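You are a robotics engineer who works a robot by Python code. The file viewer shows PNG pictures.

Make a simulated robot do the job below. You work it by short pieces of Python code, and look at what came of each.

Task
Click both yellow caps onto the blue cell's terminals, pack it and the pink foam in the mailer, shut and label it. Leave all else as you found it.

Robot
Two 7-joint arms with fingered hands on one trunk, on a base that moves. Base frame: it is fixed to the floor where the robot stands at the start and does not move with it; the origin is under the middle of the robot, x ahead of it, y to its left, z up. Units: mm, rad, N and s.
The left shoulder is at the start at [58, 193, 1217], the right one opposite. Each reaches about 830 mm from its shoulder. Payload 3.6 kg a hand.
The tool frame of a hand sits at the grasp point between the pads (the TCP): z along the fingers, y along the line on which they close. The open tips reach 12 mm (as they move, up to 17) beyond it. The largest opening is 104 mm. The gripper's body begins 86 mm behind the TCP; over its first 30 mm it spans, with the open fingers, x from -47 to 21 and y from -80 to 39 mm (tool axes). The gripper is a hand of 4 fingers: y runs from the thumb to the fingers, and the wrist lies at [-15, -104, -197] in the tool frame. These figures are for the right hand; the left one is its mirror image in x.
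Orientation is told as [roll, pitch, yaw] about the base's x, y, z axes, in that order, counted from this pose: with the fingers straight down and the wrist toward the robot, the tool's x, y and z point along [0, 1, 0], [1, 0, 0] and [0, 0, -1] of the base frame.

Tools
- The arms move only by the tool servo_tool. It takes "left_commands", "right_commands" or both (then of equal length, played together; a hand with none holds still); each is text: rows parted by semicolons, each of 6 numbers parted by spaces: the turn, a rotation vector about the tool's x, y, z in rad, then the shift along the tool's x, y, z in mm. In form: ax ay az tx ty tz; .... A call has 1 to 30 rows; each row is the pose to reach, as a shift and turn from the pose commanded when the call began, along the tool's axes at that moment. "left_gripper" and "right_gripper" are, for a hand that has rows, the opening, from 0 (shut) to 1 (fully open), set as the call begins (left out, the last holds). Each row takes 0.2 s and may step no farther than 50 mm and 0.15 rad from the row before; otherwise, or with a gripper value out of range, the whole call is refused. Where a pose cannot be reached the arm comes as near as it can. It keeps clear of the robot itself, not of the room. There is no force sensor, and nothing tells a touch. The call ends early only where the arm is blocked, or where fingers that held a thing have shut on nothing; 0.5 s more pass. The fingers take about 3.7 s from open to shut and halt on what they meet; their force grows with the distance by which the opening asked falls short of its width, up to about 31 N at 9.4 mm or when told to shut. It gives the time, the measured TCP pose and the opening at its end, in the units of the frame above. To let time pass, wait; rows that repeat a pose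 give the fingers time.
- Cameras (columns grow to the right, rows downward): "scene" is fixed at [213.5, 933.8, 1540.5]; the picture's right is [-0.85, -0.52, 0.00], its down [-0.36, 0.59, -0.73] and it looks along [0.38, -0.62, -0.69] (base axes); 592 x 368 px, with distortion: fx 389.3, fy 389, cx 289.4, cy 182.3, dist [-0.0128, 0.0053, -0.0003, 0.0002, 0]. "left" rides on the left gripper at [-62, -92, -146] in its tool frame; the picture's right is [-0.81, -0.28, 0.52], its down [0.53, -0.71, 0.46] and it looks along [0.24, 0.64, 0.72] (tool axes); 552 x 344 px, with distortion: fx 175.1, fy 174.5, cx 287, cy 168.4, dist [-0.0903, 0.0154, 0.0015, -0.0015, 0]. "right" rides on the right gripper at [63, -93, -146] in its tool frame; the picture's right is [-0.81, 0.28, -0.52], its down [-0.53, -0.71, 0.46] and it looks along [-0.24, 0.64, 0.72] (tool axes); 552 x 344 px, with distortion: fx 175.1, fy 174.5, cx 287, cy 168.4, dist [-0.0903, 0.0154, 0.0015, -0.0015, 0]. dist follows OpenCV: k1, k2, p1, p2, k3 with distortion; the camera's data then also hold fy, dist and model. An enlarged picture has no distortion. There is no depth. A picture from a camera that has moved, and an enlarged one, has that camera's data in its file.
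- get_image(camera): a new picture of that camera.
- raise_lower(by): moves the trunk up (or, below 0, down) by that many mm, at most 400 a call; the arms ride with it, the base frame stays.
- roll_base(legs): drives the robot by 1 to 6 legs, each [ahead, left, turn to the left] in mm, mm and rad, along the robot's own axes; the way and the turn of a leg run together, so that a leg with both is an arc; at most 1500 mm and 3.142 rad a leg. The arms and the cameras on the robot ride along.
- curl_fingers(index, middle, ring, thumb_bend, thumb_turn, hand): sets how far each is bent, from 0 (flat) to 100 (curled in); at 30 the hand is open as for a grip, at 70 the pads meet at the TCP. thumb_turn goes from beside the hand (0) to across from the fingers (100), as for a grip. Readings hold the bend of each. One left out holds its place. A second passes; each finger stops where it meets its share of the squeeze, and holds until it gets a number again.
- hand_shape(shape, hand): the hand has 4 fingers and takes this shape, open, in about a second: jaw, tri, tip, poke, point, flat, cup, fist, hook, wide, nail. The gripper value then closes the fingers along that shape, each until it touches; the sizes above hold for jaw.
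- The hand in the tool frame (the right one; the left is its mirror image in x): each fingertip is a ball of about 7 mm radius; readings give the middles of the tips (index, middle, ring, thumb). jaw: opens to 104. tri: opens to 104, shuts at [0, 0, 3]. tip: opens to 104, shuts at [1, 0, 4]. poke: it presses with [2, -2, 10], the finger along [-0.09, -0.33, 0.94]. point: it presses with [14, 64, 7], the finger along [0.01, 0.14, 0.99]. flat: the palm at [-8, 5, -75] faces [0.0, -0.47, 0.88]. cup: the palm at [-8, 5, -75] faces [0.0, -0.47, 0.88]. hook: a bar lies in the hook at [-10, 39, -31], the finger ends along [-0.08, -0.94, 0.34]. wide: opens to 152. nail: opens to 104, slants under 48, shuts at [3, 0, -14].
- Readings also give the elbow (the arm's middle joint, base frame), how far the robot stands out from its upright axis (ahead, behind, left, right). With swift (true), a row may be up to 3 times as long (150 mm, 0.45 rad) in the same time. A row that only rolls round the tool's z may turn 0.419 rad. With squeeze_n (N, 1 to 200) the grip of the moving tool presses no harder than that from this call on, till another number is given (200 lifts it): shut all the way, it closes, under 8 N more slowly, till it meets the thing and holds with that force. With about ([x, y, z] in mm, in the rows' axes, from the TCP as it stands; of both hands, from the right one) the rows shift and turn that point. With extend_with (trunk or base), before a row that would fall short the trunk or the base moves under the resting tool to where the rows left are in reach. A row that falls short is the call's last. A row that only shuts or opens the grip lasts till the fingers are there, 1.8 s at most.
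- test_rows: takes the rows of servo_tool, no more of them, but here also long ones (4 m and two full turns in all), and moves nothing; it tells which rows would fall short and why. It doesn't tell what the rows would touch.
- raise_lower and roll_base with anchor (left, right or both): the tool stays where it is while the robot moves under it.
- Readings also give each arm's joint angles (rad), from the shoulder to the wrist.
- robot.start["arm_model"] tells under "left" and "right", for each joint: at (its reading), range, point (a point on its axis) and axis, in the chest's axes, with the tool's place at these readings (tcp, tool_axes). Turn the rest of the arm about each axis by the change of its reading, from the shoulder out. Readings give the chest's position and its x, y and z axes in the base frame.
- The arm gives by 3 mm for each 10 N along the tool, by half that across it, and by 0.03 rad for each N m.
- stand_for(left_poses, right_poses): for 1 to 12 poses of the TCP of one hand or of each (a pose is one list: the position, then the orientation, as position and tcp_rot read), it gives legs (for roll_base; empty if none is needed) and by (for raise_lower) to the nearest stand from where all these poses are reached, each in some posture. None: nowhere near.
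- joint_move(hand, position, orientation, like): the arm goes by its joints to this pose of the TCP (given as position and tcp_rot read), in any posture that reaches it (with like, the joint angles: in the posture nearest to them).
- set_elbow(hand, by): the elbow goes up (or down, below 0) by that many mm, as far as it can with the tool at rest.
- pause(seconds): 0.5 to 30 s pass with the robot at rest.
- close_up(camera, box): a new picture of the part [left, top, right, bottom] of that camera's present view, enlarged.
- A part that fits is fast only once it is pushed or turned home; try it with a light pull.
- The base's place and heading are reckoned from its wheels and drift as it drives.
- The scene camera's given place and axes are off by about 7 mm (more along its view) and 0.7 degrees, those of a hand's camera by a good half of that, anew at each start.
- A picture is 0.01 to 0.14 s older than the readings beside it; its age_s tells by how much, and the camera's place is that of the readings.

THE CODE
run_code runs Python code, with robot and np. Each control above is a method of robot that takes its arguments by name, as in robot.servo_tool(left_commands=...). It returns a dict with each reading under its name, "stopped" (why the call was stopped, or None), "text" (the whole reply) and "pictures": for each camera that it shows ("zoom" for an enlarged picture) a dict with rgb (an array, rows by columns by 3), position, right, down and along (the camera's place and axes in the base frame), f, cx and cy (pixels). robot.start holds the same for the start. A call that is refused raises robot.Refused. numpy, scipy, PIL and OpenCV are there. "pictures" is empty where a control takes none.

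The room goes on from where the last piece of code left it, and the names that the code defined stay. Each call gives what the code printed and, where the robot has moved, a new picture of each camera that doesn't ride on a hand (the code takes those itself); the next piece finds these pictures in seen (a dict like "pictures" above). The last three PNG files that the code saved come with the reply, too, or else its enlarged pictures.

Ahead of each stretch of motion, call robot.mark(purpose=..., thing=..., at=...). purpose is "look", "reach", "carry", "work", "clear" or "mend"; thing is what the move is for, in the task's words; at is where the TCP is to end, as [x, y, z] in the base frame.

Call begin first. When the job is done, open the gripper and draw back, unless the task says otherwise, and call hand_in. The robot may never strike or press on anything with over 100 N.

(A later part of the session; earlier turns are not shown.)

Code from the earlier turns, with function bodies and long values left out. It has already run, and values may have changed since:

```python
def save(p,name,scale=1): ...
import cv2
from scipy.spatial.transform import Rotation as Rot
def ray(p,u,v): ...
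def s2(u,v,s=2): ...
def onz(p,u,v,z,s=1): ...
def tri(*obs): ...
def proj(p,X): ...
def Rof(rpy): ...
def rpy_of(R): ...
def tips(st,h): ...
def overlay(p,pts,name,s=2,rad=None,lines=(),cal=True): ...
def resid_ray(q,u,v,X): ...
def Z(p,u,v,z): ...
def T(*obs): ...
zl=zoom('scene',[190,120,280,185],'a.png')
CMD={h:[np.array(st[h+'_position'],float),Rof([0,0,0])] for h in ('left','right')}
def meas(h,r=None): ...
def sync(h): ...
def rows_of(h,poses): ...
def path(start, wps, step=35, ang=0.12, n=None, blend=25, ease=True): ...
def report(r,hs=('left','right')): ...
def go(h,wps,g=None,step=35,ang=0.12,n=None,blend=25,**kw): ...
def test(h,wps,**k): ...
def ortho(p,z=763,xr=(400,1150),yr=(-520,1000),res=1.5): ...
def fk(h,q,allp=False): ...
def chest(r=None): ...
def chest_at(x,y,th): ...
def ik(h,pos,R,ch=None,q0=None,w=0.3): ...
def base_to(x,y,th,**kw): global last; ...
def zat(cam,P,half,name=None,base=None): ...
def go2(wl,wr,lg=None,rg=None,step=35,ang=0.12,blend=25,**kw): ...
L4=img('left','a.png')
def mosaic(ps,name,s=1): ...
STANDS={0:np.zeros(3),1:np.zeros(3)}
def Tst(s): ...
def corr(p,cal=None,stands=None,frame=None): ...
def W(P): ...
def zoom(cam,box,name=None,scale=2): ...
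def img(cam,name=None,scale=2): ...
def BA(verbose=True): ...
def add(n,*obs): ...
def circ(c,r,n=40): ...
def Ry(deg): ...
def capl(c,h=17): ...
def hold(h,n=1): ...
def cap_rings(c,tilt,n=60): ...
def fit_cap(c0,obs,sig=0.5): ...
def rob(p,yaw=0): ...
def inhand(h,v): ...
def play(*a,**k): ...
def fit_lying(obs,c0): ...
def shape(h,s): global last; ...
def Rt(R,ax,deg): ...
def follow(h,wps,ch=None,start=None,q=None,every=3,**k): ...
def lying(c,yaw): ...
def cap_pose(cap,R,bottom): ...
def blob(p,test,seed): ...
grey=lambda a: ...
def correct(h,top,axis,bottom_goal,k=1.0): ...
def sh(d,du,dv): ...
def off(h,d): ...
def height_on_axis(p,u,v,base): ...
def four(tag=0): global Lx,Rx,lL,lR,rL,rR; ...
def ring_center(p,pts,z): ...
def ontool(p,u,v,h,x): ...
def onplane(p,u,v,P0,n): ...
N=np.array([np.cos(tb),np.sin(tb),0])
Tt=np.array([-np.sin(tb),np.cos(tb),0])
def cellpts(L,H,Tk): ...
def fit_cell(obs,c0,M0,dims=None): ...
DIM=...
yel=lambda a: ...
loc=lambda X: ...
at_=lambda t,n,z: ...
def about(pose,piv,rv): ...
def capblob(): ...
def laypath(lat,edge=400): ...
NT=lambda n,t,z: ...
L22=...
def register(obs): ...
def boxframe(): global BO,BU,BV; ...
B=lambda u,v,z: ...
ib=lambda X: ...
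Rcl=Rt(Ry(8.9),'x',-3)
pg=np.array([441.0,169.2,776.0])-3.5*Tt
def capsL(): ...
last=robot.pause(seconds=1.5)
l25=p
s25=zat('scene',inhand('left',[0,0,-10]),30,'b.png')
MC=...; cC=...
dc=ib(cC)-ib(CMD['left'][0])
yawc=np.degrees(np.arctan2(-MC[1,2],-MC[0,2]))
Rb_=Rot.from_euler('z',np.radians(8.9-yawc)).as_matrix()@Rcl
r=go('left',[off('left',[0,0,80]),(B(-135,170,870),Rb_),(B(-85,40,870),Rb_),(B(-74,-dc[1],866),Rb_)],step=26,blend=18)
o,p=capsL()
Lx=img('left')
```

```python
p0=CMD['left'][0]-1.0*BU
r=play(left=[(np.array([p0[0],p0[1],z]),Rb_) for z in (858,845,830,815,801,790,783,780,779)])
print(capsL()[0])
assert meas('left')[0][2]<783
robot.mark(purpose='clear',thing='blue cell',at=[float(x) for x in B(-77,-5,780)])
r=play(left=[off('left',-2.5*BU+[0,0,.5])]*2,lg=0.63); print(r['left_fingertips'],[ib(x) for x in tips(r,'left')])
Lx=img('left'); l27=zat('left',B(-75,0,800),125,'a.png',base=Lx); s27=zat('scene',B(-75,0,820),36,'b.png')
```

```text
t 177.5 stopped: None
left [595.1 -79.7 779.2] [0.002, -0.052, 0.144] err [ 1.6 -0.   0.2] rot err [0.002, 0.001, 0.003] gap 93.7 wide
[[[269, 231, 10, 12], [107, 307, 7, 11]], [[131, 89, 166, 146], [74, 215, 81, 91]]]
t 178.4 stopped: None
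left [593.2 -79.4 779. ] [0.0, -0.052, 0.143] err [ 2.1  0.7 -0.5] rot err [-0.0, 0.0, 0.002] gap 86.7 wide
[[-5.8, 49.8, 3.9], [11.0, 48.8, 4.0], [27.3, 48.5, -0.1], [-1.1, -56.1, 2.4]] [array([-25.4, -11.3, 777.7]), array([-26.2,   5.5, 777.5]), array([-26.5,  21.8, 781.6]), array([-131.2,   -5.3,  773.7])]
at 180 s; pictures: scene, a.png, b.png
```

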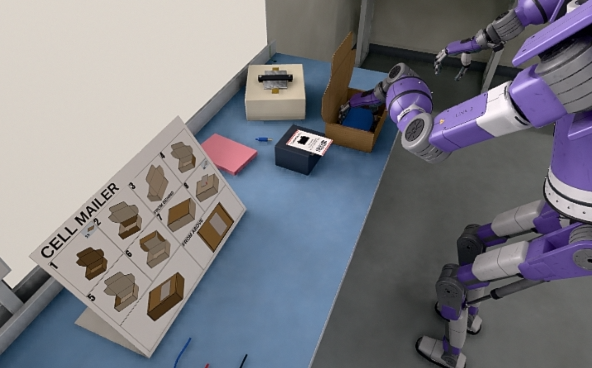

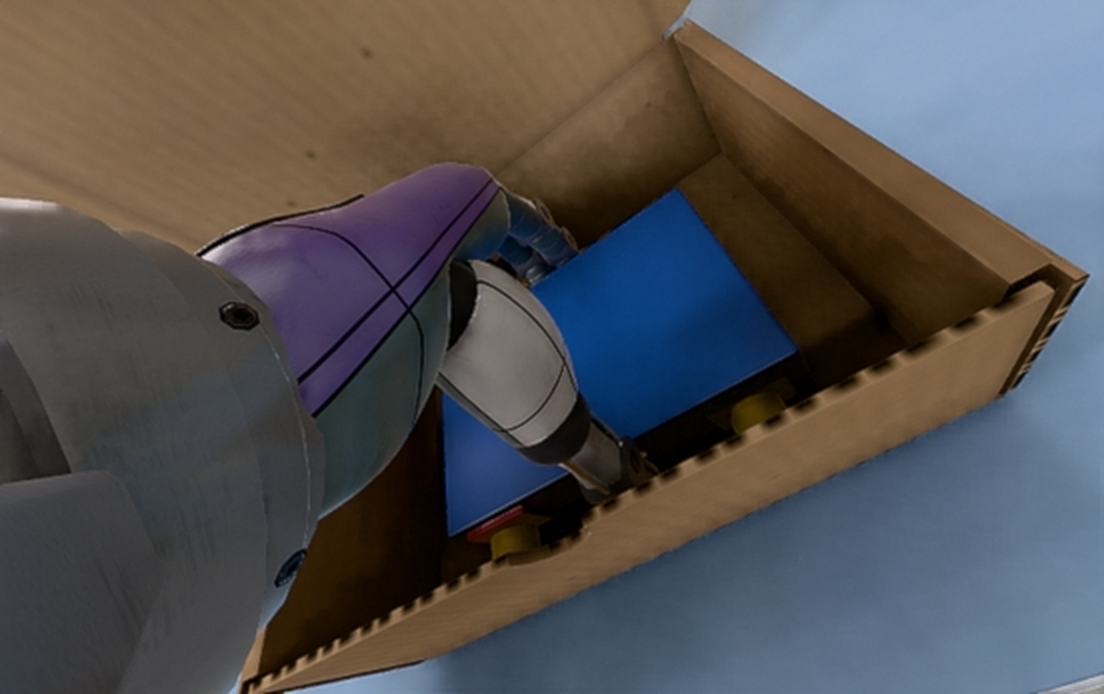

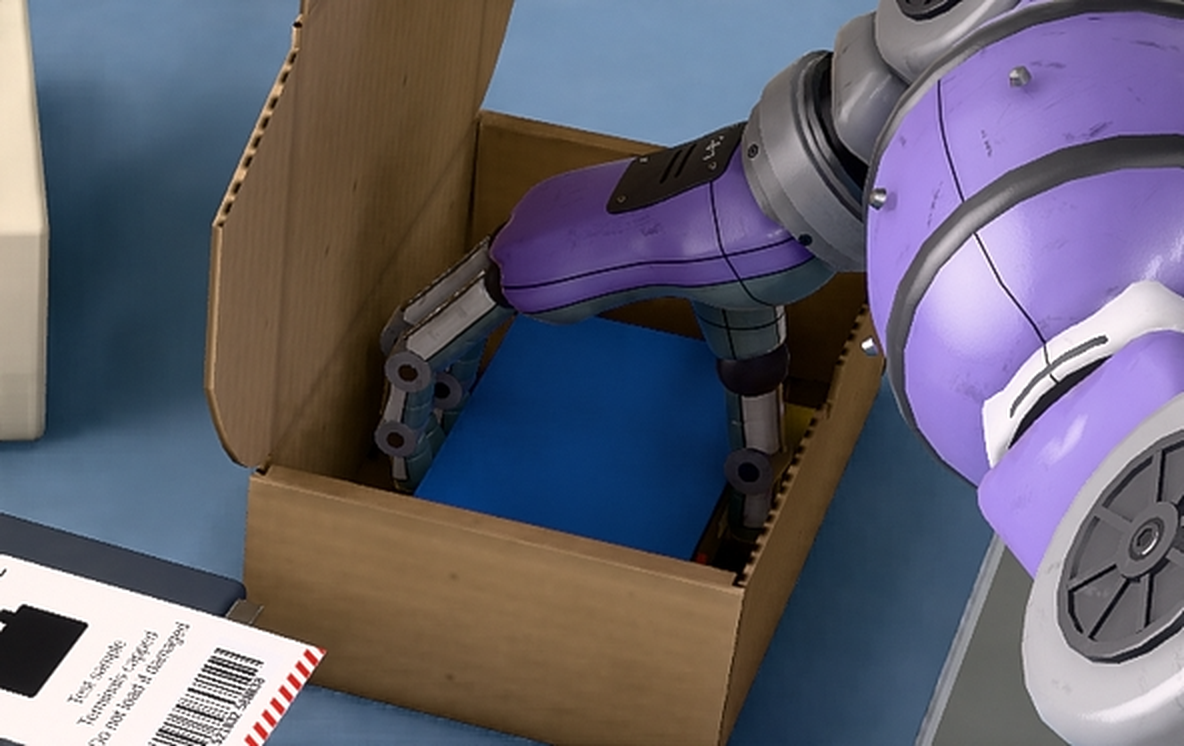

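```python
robot.mark(purpose='work',thing='blue cell',at=[float(x) for x in B(-78,-5,796)])
th_=CMD['left'][0]+CMD['left'][1]@[0,-56,2.4]; base_=tuple(CMD['left'])
def pit(a,dz,du=0): P_,R2_=about(base_,th_,-BV*np.radians(a)); return P_+[0,0,dz]+du*BU,R2_
r=play(left=[pit(3,2),pit(8,5),pit(12,7)]); print([ib(x) for x in tips(r,'left')])
assert tips(r,'left')[:2,2].min()>799
r=play(left=[pit(13,6),pit(14,5),pit(15,4),pit(15,3),pit(15,2.5),pit(15,2),pit(15,2)],lg=0.36); print([ib(x) for x in tips(r,'left')])
Lx=img('left'); l28=zat('left',B(-75,0,800),125,'a.png',base=Lx); s28=zat('scene',B(-75,0,820),36,'b.png')
```

```text
t 181.0 stopped: None
left [587.7 -80.1 798.4] [0.003, -0.264, 0.136] err [-1.1  0.3  0.4] rot err [0.0, -0.002, -0.005] gap 84.1 wide
[array([-35.3, -10.6, 806. ]), array([-33.7,   5.4, 806.6]), array([-34.4,  21.8, 810.9]), array([-126.9,   -4.8,  781.4])]
t 183.1 stopped: None
left [589.6 -78.4 796.1] [0.0, -0.309, 0.143] err [1.8 2.2 0.3] rot err [-0.004, 0.005, 0.001] gap 59.3 wide
[array([-46.4,  -9.9, 802.3]), array([-45.2,   7.4, 802.5]), array([-46.1,  24.6, 806.2]), array([-116.6,   -1.7,  780.9])]
at 183 s; pictures: scene, a.png, b.png
```

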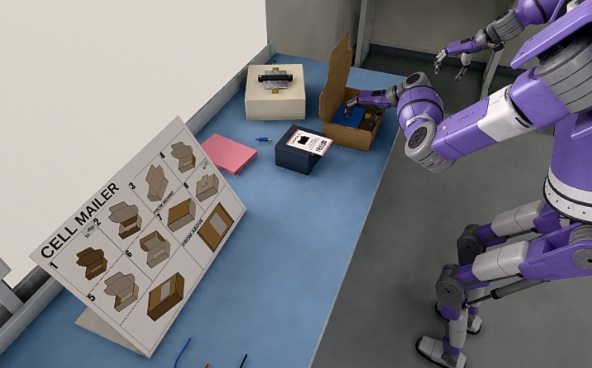

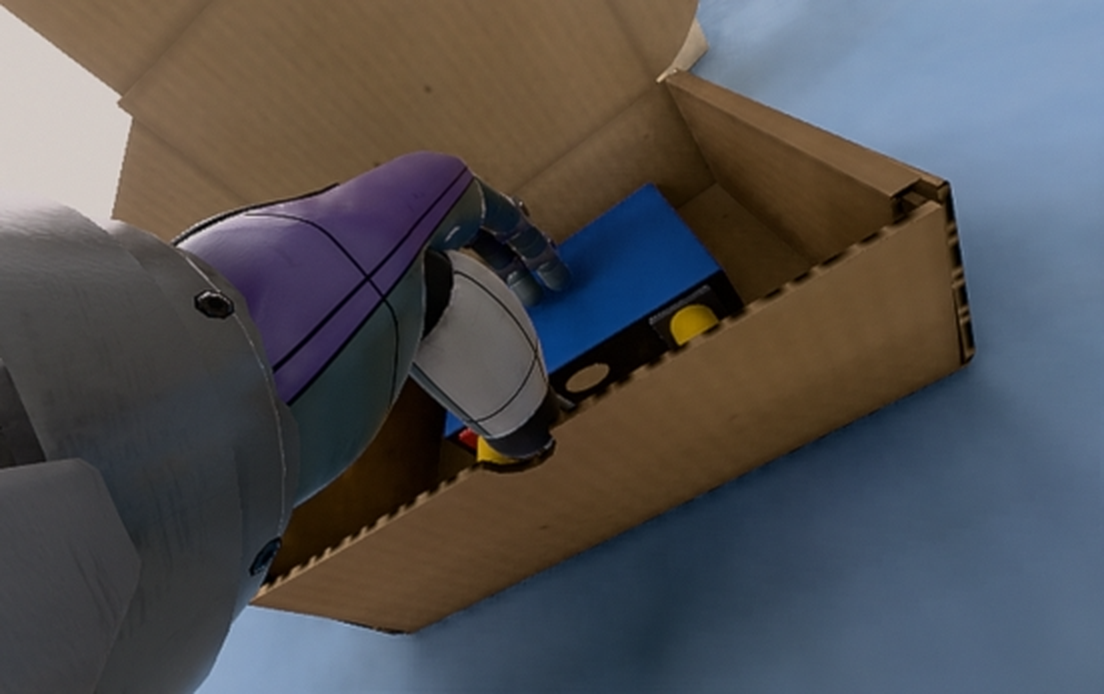

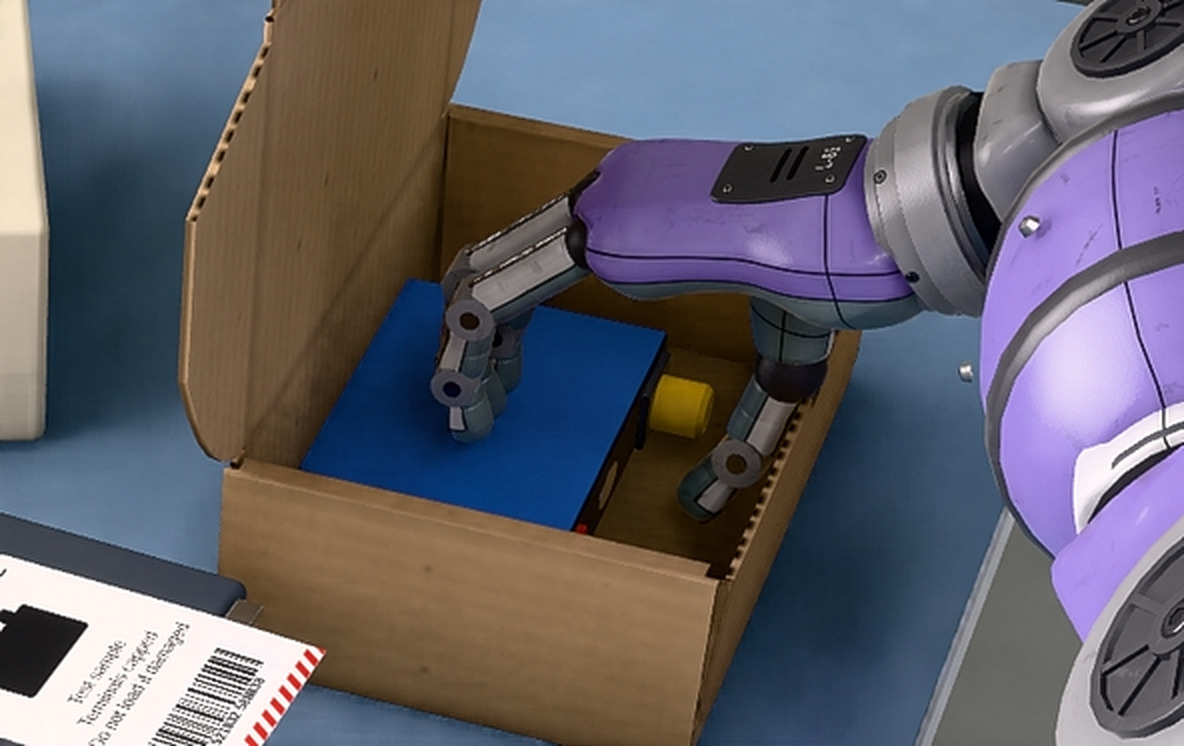

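```python
Sx=img('scene')
print('sheet top right',tri((corr(L22),264,145,2),(corr(Sx),179.5,117.5)),'bottom',Z(L4,727,278,762),'foot',Z(L4,801,158,762))
print('foam',Z(zl,847,352,777),Z(zl,586,597,777),Z(zl,362,152,777))
robot.mark(purpose='reach',thing='pink foam',at=[882,268,770])
wl=[(B(-72,-4,830),Rt(Rb_,'x',-8)),(B(-78,0,872),Rb_),(B(-112,150,885),Ry(45)),([584,320,880],Ry(105))]
test('left',wl,step=32,ang=.14,blend=15)
r=go('left',wl,step=32,ang=.14,blend=15)
print(r['left_elbow'])
Lx=img('left','a.png'); s29=zat('scene',B(-75,0,820),36,'b.png'); r29=zat('right',B(-75,0,830),75,'c.png')
for b in [(250,110,-22),(260,100,-24),(235,110,-28)]:
    ch=chest_at(b[0],b[1],np.radians(b[2])); q=None
    for P_,R2_ in [([850,230,880],Ry(88)),([878,268,768],Ry(90))]:
        q,e,pts=ik('left',P_,R2_,ch,q0=q); print(b,round(e),q.round(2).tolist(),pts[3],pts[5])
```

```text
sheet top right (array([ 825.9,  444.2, 1022.8]), [0.5, 0.5]) bottom [688.6 416.4 762. ] foot [875.7 450.  762. ]
foam [794.3 212.7 777. ] [793.8 325.7 777. ] [962.7 211.8 777. ]
every row is in reach
left fingertips at the last pose, as now bent (base frame): [[581.0, 354.0, 876.0], [564.0, 350.0, 876.0], [548.0, 346.0, 880.0], [593.0, 280.0, 877.0]]
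t 187.0 stopped: None
left [582.8 321.3 879.1] [-0.001, -0.002, 1.835] err [-1.2  1.3 -0.9] rot err [0.002, -0.0, 0.002] gap 55.4 wide
[326.7, 187.6, 978.2]
(250, 110, -22) 0 [1.04, -0.05, 0.19, 1.4, -0.88, -2.01, 1.41] [563.9 181.8 981.3] [ 831.3  126.1 1077.3]
(250, 110, -22) 0 [1.05, 0.03, 0.28, 0.97, -0.79, -1.68, 1.66] [577.2 205.5 984.9] [862.9 163.6 965.3]
(260, 100, -24) 0 [0.98, -0.04, 0.25, 1.5, -0.91, -2.01, 1.35] [565.7 169.1 970.5] [ 831.3  126.1 1077.3]
(260, 100, -24) 0 [0.98, 0.03, 0.36, 1.1, -0.81, -1.69, 1.59] [575.  193.1 970.3] [862.9 163.6 965.3]
(235, 110, -28) 0 [1.02, 0.04, 0.28, 1.43, -0.86, -2.01, 1.39] [564.2 177.1 977.8] [ 831.3  126.2 1077.3]
(235, 110, -28) 0 [1.03, 0.11, 0.37, 1.0, -0.77, -1.67, 1.63] [576.1 199.4 981.4] [862.9 163.6 965.3]
at 187 s; pictures: scene, a.png, b.png, c.png
```

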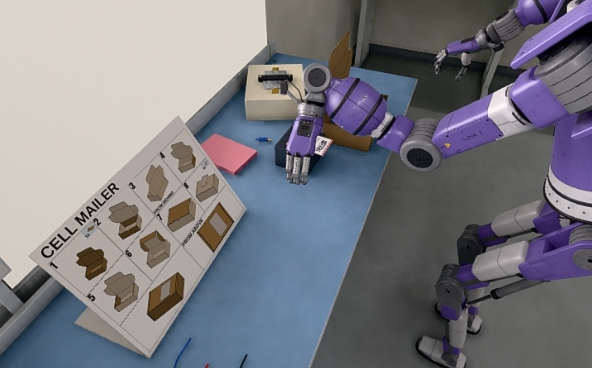

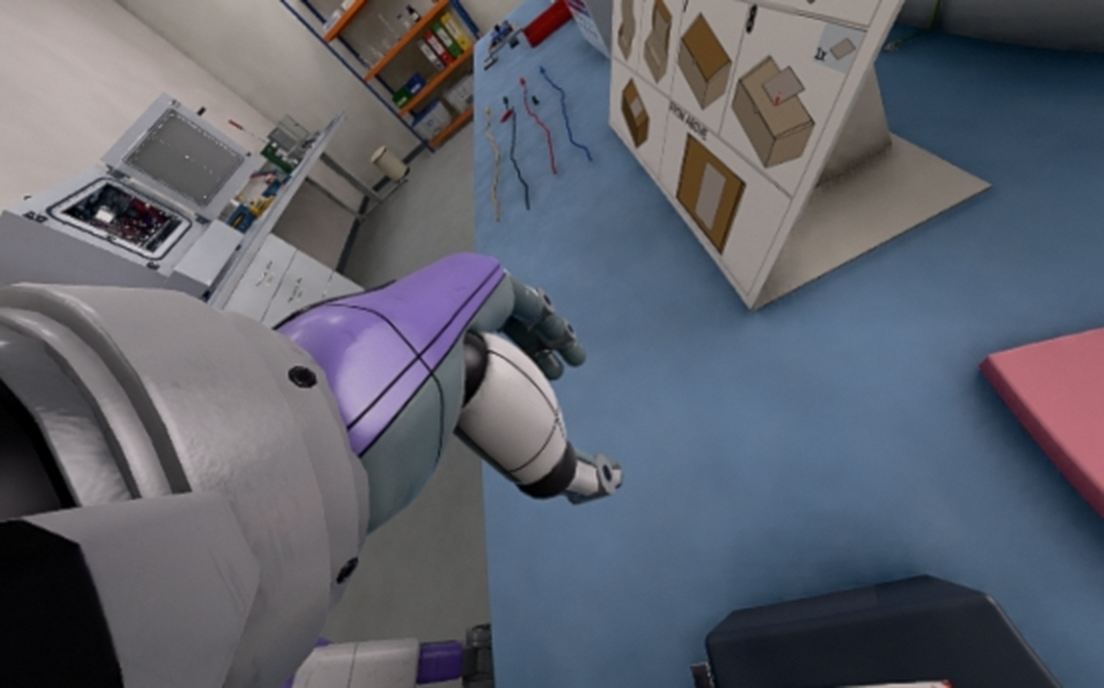

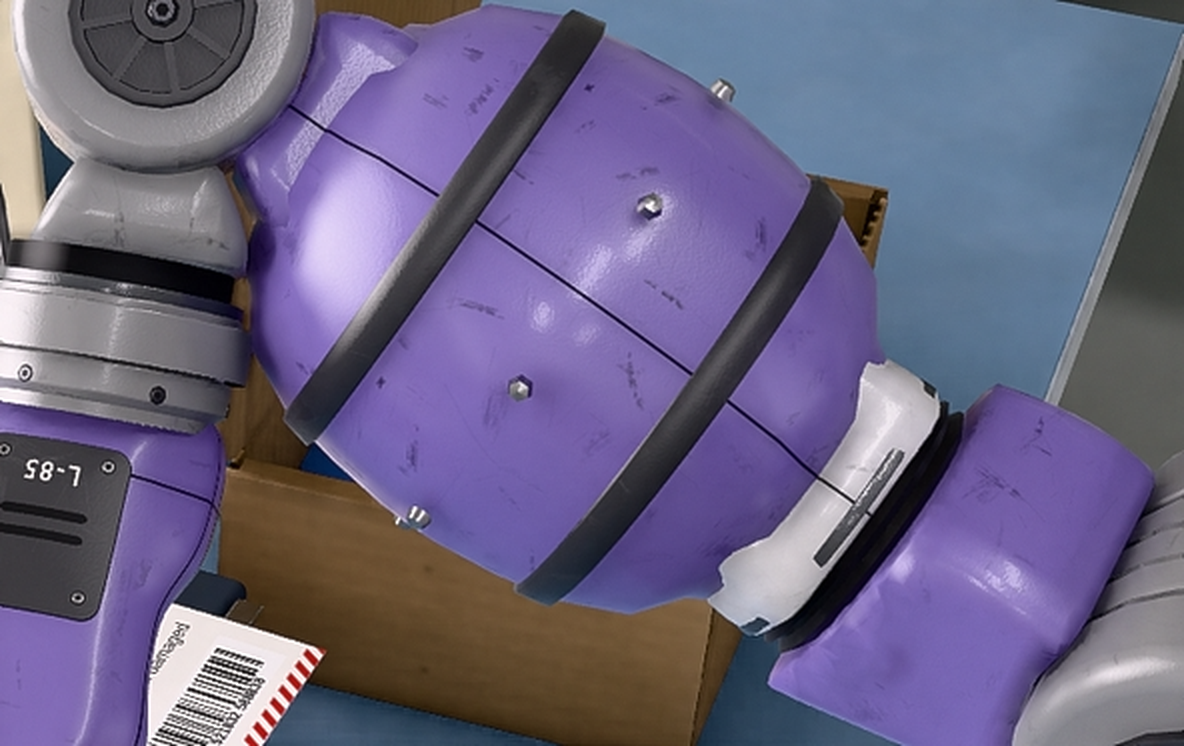

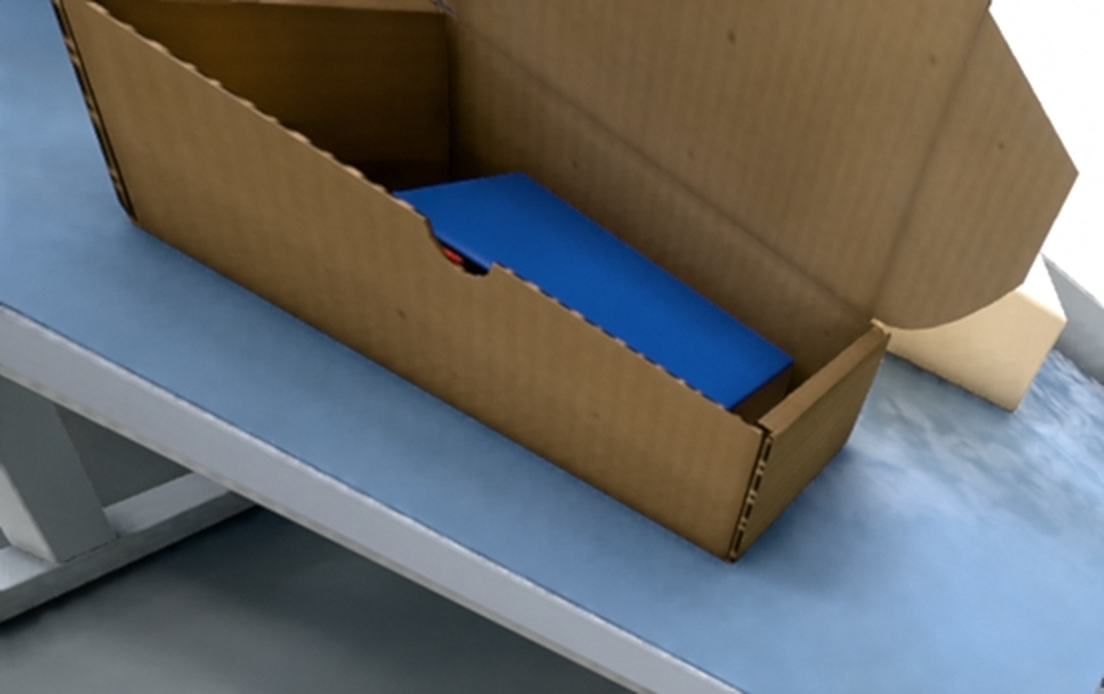

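```python
r=base_to(252,140,np.radians(-22))
STANDS[5]=STANDS[4].copy(); CUR=5
print(r['left_elbow'],r['stands out'])
Lx=img('left','a.png'); L30=Lx; l30=zat('left',[878,268,770],100,'b.png',base=Lx); Rx=img('right','c.png'); R30=Rx
```

```text
[np.float64(170.47409551865508), np.float64(160.2553449688042), np.float64(-0.31297243543875247)] [251.0, 141.8, -0.38]
t 189.4 stopped: None
left [849.1 262.9 878.7] [-0.003, -0.002, 1.526] err [0. 0. 0.] rot err [0.0, 0.0, 0.0] gap 55.4 wide
right [ 469.3 -336.3  870.8] [0.0, -0.107, -0.237] err [0. 0. 0.] rot err [0.0, 0.0, 0.0] gap 49.7 wide
[562.3, 214.5, 977.9] [619.0, 260.0, 398.0, 571.0]
at 189 s; pictures: scene, a.png, b.png, c.png
```

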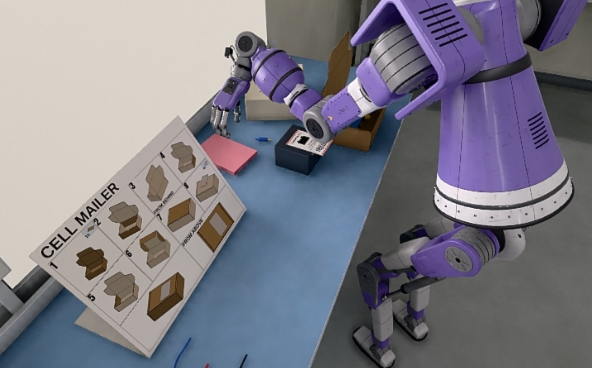

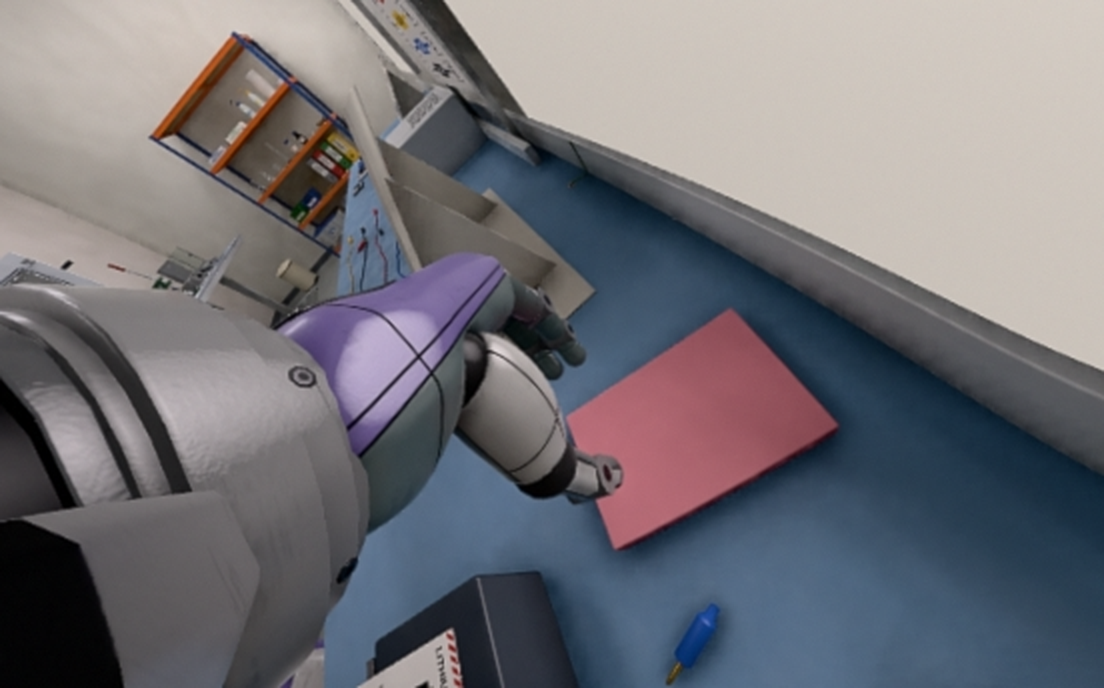

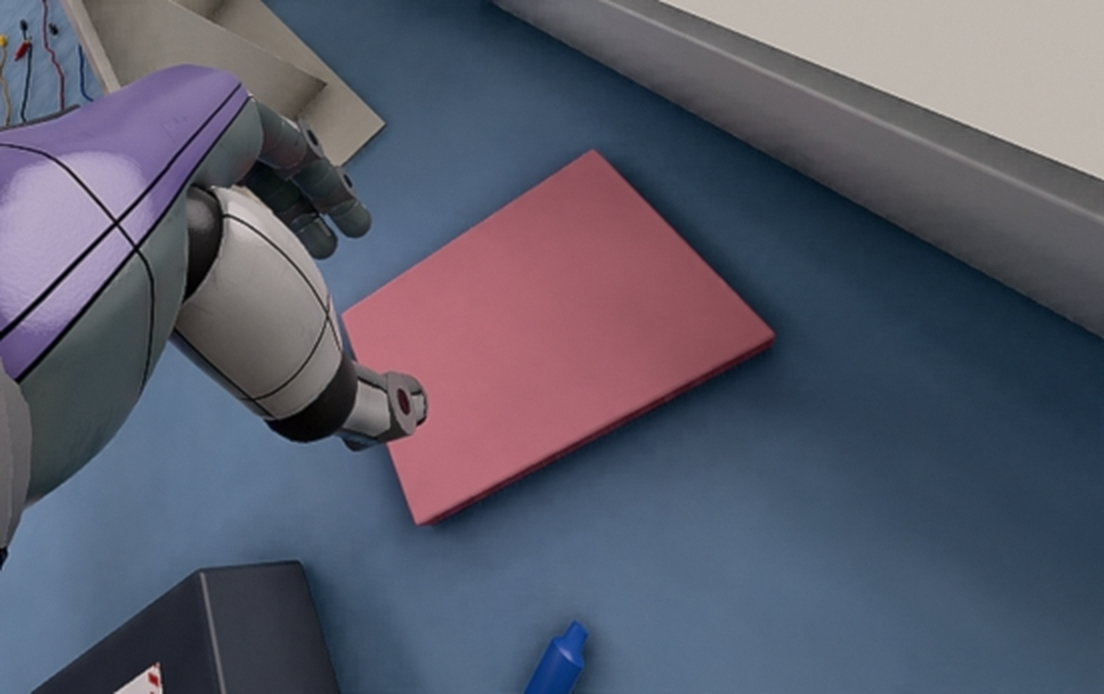

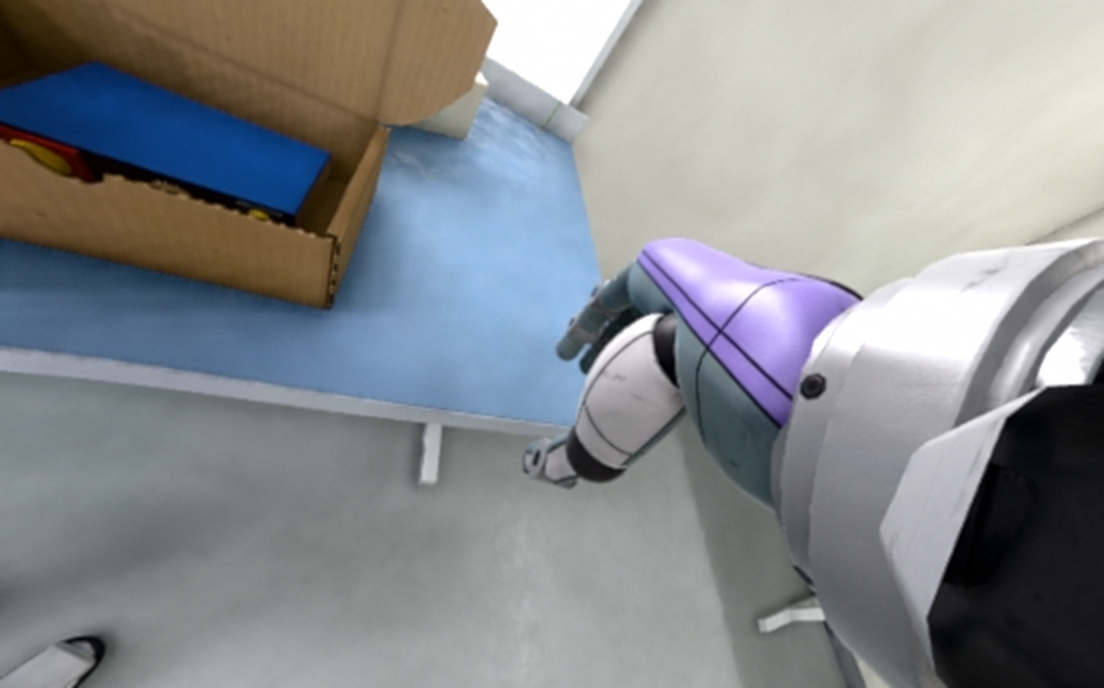

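```python
F=[Z(l30,u,v,777) for u,v in [(418,521),(776,333),(594,148)]]; fc=(F[0]+F[2])/2; e1=F[1]-F[0]; e2=F[2]-F[1]
print(fc,np.linalg.norm(e1),np.linalg.norm(e2),np.degrees(np.arctan2(e1[1],e1[0])),np.degrees(np.arctan2(e2[1],e2[0])))
def curl(h,**k):
    global last
    last=robot.curl_fingers(hand=h,**k); print(last['stopped'],last[h+'_fingertips'],last[h+'_bend'],last[h+'_finger_gap']); return last
r=go('left',[(fc+[3,-12,45],Rt(Ry(90),'x',4))],g=0.85,step=15,squeeze_n=8)
print(r['left_fingertips'],r['left_bend'])
r=curl('left',index=13,middle=14,ring=14,thumb_bend=33)
Lx=img('left'); l31=zat('left',fc,110,base=Lx); overlay(l31,tips(r,'left'),'a.png',rad=7); s31=zat('scene',fc+[0,0,40],32,'b.png')
```

```text
[878.9 270.7 777. ] 167.61168706586676 113.02869758152828 -0.11650557286574638 90.30975249414122
t 190.8 stopped: None
left [881.1 259.2 823.8] [0.0, 0.068, 1.569] err [-0.8  0.5  1.8] rot err [0.002, -0.0, -0.002] gap 129.4 wide
[[-6.0, 70.9, -5.4], [10.0, 70.9, -4.2], [27.9, 72.6, -6.8], [0.0, -72.3, -5.4]] [23.0, 23.0, 22.0, 0.0, 100.0]
None [[-8.4, 75.5, -6.6], [10.7, 70.8, -0.8], [30.0, 77.7, -7.9], [14.9, -54.6, 1.7]] [19.0, 23.0, 17.0, 33.0, 100.0] 117.6
at 192 s; pictures: scene, a.png, b.png
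```

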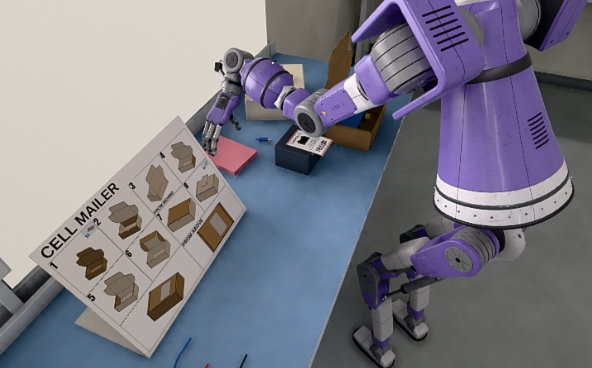

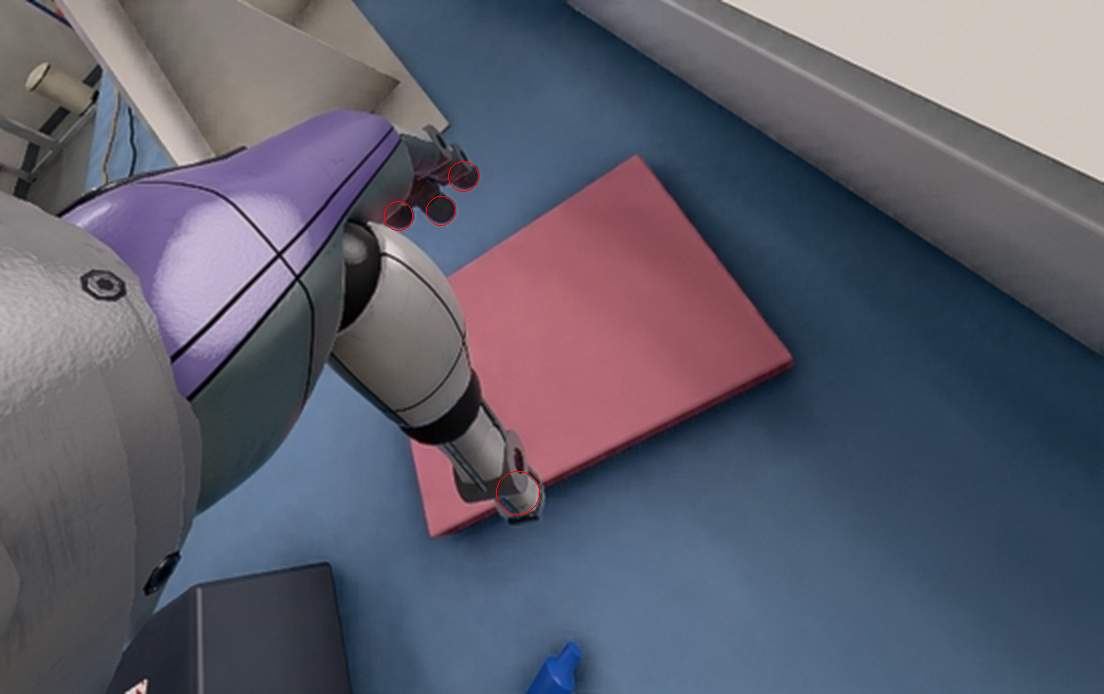

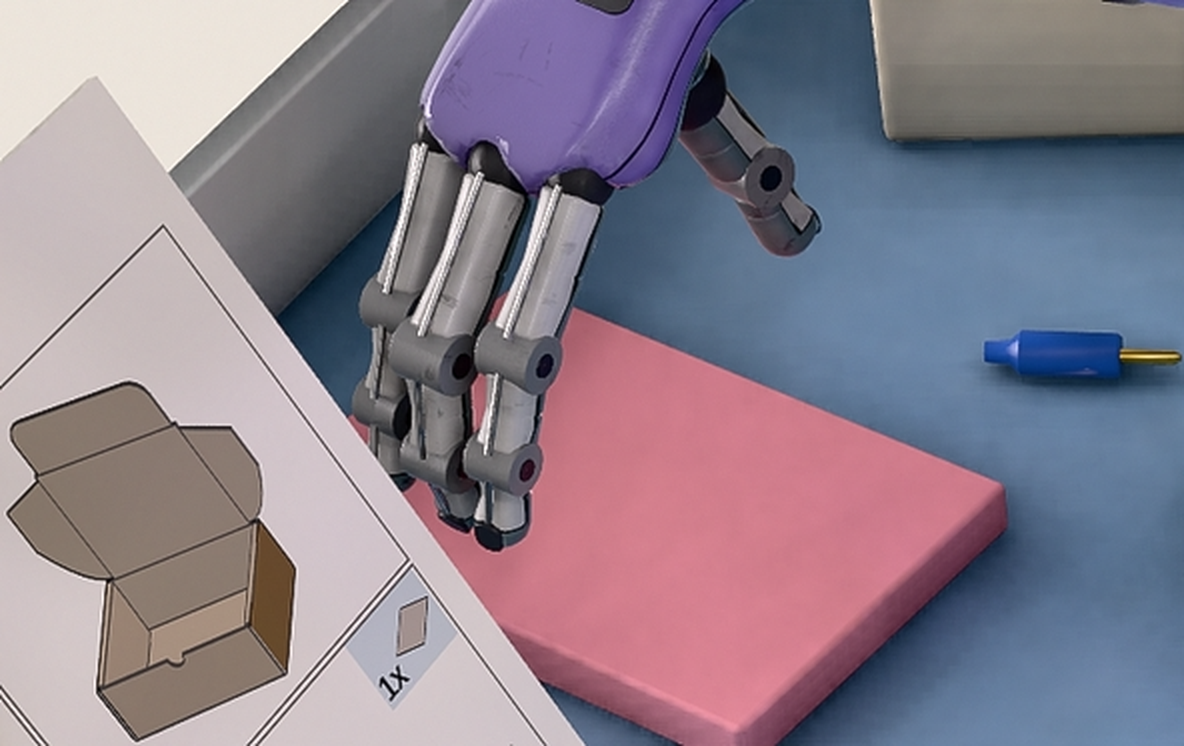

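```python
r=curl('left',index=6,middle=2,ring=8,thumb_bend=31)
print(tips(r,'left')-fc)
print(r['text'])
```

```text
None [[-10.1, 85.3, -13.6], [11.5, 86.5, -6.3], [31.1, 88.0, -15.1], [14.9, -54.6, 1.7]] [10.0, 14.0, 9.0, 32.0, 100.0] 129.3
[[ 12.1  74.7  55. ]
 [ -9.4  75.3  47.6]
 [-29.1  77.4  56.2]
 [-12.8 -66.   49.3]]
clock: 193.4
left_position: [881.0, 259.3, 824.3]
left_tcp_rot: [-0.004, 0.069, 1.571]
left_finger_gap: 129.3
left_shape: fingers
left_bend: [10.0, 14.0, 9.0, 32.0, 100.0]
left_fingertips: [[-10.1, 85.3, -13.6], [11.5, 86.5, -6.3], [31.1, 88.0, -15.1], [14.9, -54.6, 1.7]]
left_joint angles: [1.082, -0.003, 0.223, 1.138, -0.738, -1.85, 1.592]
left_elbow: [582.1, 224.6, 990.2]
right_position: [469.2, -336.4, 870.9]
right_tcp_rot: [0.0, -0.107, -0.237]
right_finger_gap: 49.7
right_shape: wide
right_bend: [51.0, 51.0, 51.0, 50.0, 100.0]
right_fingertips: [[5.3, 32.5, 4.0], [-10.9, 32.0, 4.4], [-27.8, 32.5, -0.3], [0.4, -34.1, 3.0]]
right_joint angles: [0.459, 1.759, -0.827, 2.192, 0.056, -0.38, 1.543]
right_elbow: [139.5, -355.1, 1256.7]
trunk travel left (down, up): [-448.0, 89.0]
robot x, y, heading: [251.3, 141.9, -0.382]
stands out: [650.0, 260.0, 439.0, 571.0]
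chest position: [291.4, 126.0, 1226.6]
chest axes: [[0.8511, -0.3415, -0.3987], [0.3723, 0.9281, 0.0], [0.37, -0.1484, 0.9171]]
at 193 s; pictures: scene
```

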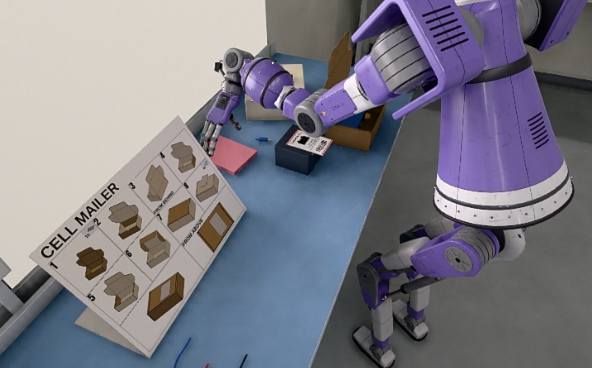

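```python
Rf=Rt(Ry(90),'x',3); pf=np.array([887,257.3,770.6])
r=go('left',[(pf,Rf)],step=14); print(tips(r,'left')-fc)
assert np.linalg.norm(meas('left')[0]-pf)<4
r=curl('left',index=17,middle=14,ring=19,thumb_bend=40); print(tips(r,'left')-fc)
Lx=img('left'); l32=zat('left',fc,120,'a.png',base=Lx); s32=zat('scene',fc+[0,0,20],28,'b.png')
```

```text
t 194.9 stopped: None
left [886.1 257.3 771.5] [-0.003, 0.055, 1.57] err [-0.9  0.   0.9] rot err [-0.003, -0.003, -0.001] gap 133.9 fingers
[[ 16.9  78.    8. ]
 [ -3.7  83.1  -0.5]
 [-23.9  75.3   4.6]
 [ -8.3 -69.6  -3.5]]
None [[-8.2, 81.7, -10.0], [11.5, 86.4, -4.2], [28.8, 75.8, -5.1], [13.4, -59.6, -0.8]] [13.0, 14.0, 19.0, 14.0, 100.0] 127.8
[[ 15.5  68.6  -0. ]
 [ -4.2  73.1  -6.1]
 [-21.5  62.6  -4.7]
 [ -6.6 -72.9  -1.6]]
at 196 s; pictures: scene, a.png, b.png
```

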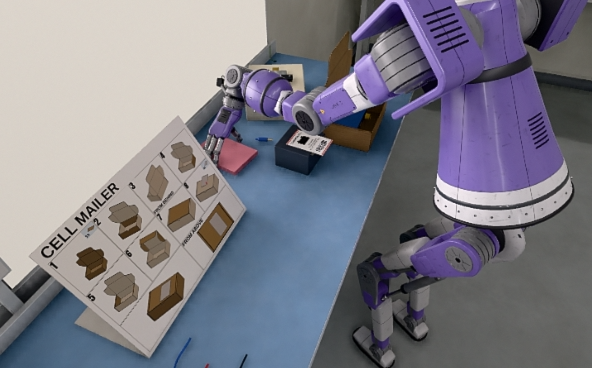

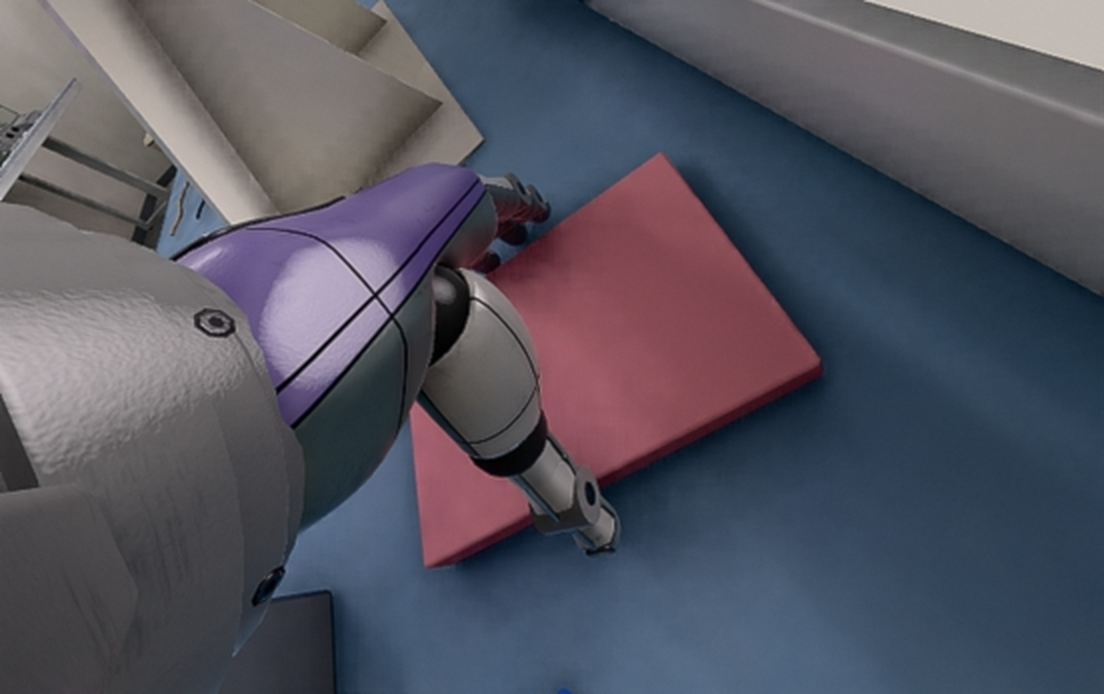

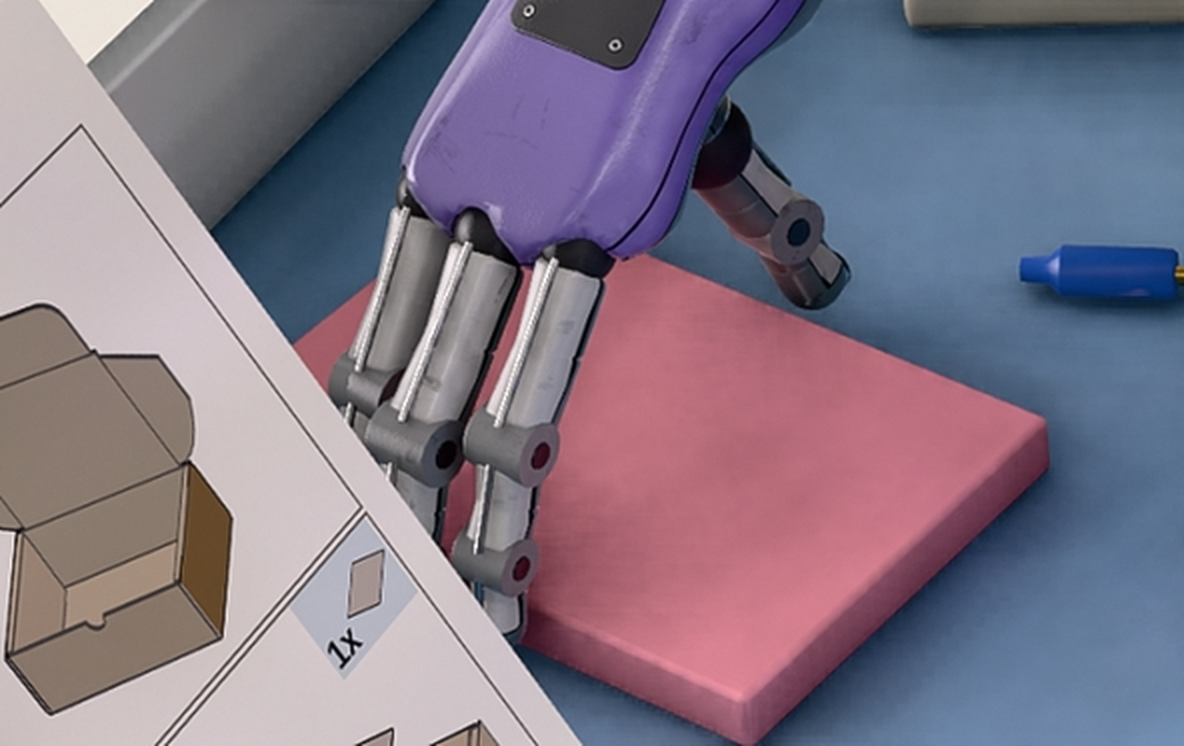

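```python
last=r=robot.pause(seconds=0.5); print(r['clock'],r['left_fingertips'],r['left_bend'],r['left_finger_gap']); print(tips(r,'left')-fc)
Lx=img('left'); l32=zat('left',fc,120,'a.png',base=Lx); s32=zat('scene',fc+[0,0,20],28,'b.png')
```

```text
196.7 [[-8.3, 77.1, -7.0], [11.5, 86.4, -4.2], [28.8, 75.8, -5.1], [9.7, -61.1, -0.3]] [16.0, 14.0, 19.0, 13.0, 100.0] 124.5
[[ 15.6  63.9  -2.7]
 [ -4.2  73.1  -6. ]
 [-21.5  62.6  -4.6]
 [ -2.9 -74.4  -1.9]]
at 197 s; pictures: scene, a.png, b.png
```

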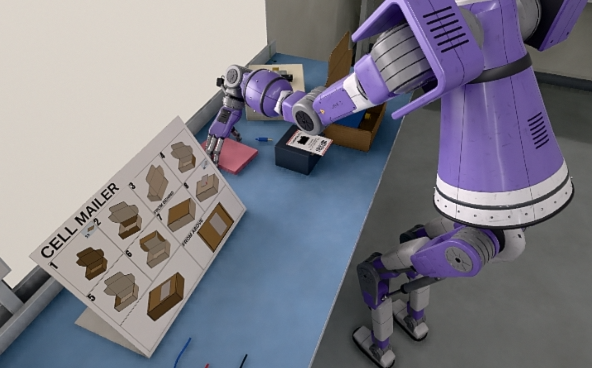

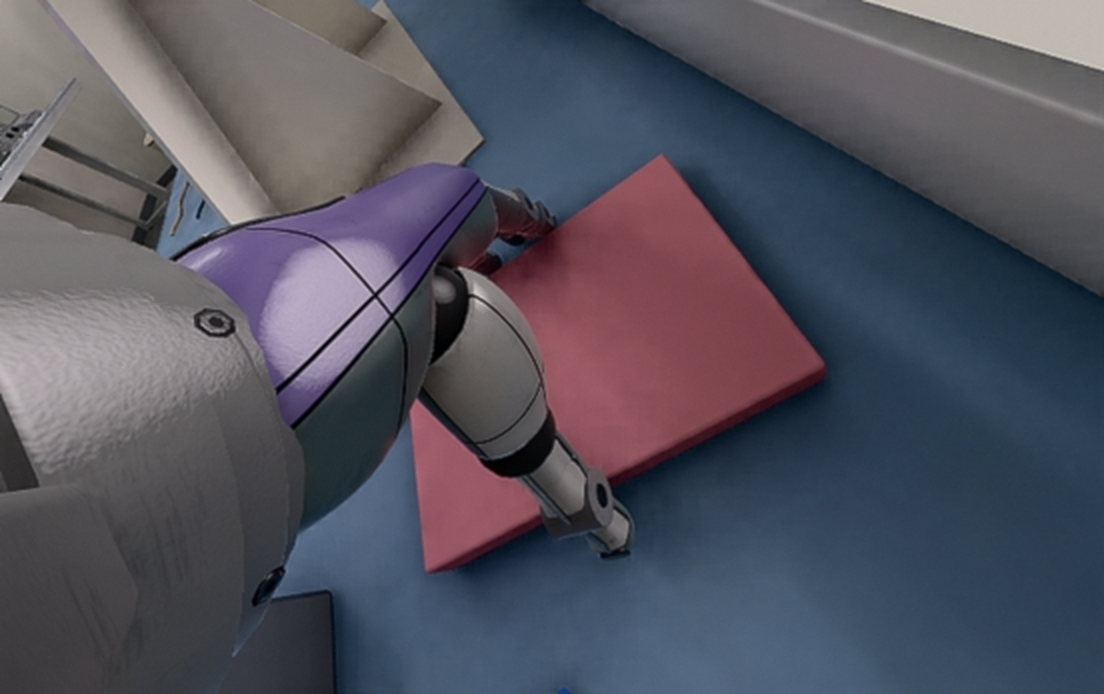

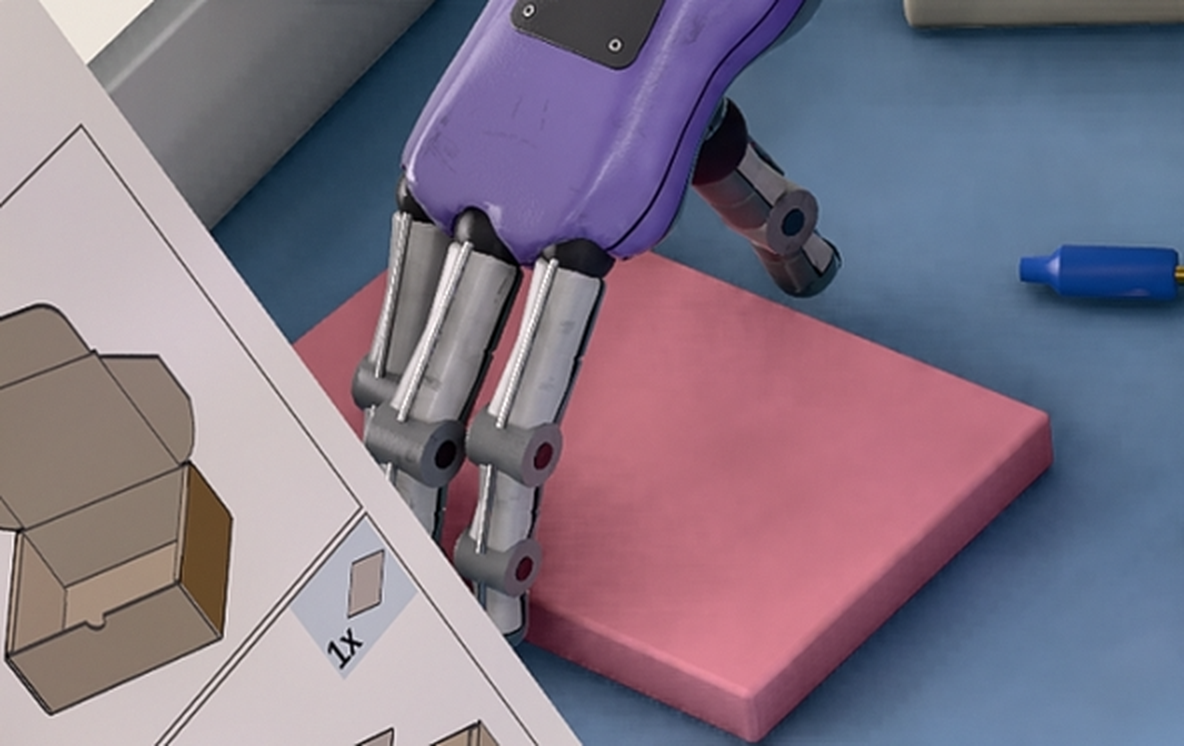

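```python
r=curl('left',middle=22,thumb_bend=42); print(tips(r,'left')-fc)
Lx=img('left'); l32=zat('left',fc,120,'a.png',base=Lx); s32=zat('scene',fc+[0,0,20],28,'b.png')
```

```text
None [[-8.3, 77.1, -7.0], [11.4, 75.4, 1.4], [28.8, 75.8, -5.1], [15.2, -58.7, -1.2]] [16.0, 21.0, 19.0, 17.0, 100.0] 123.5
[[ 15.6  63.9  -2.7]
 [ -4.1  61.8 -11. ]
 [-21.5  62.6  -4.6]
 [ -8.4 -72.   -1.2]]
at 198 s; pictures: scene, a.png, b.png
```

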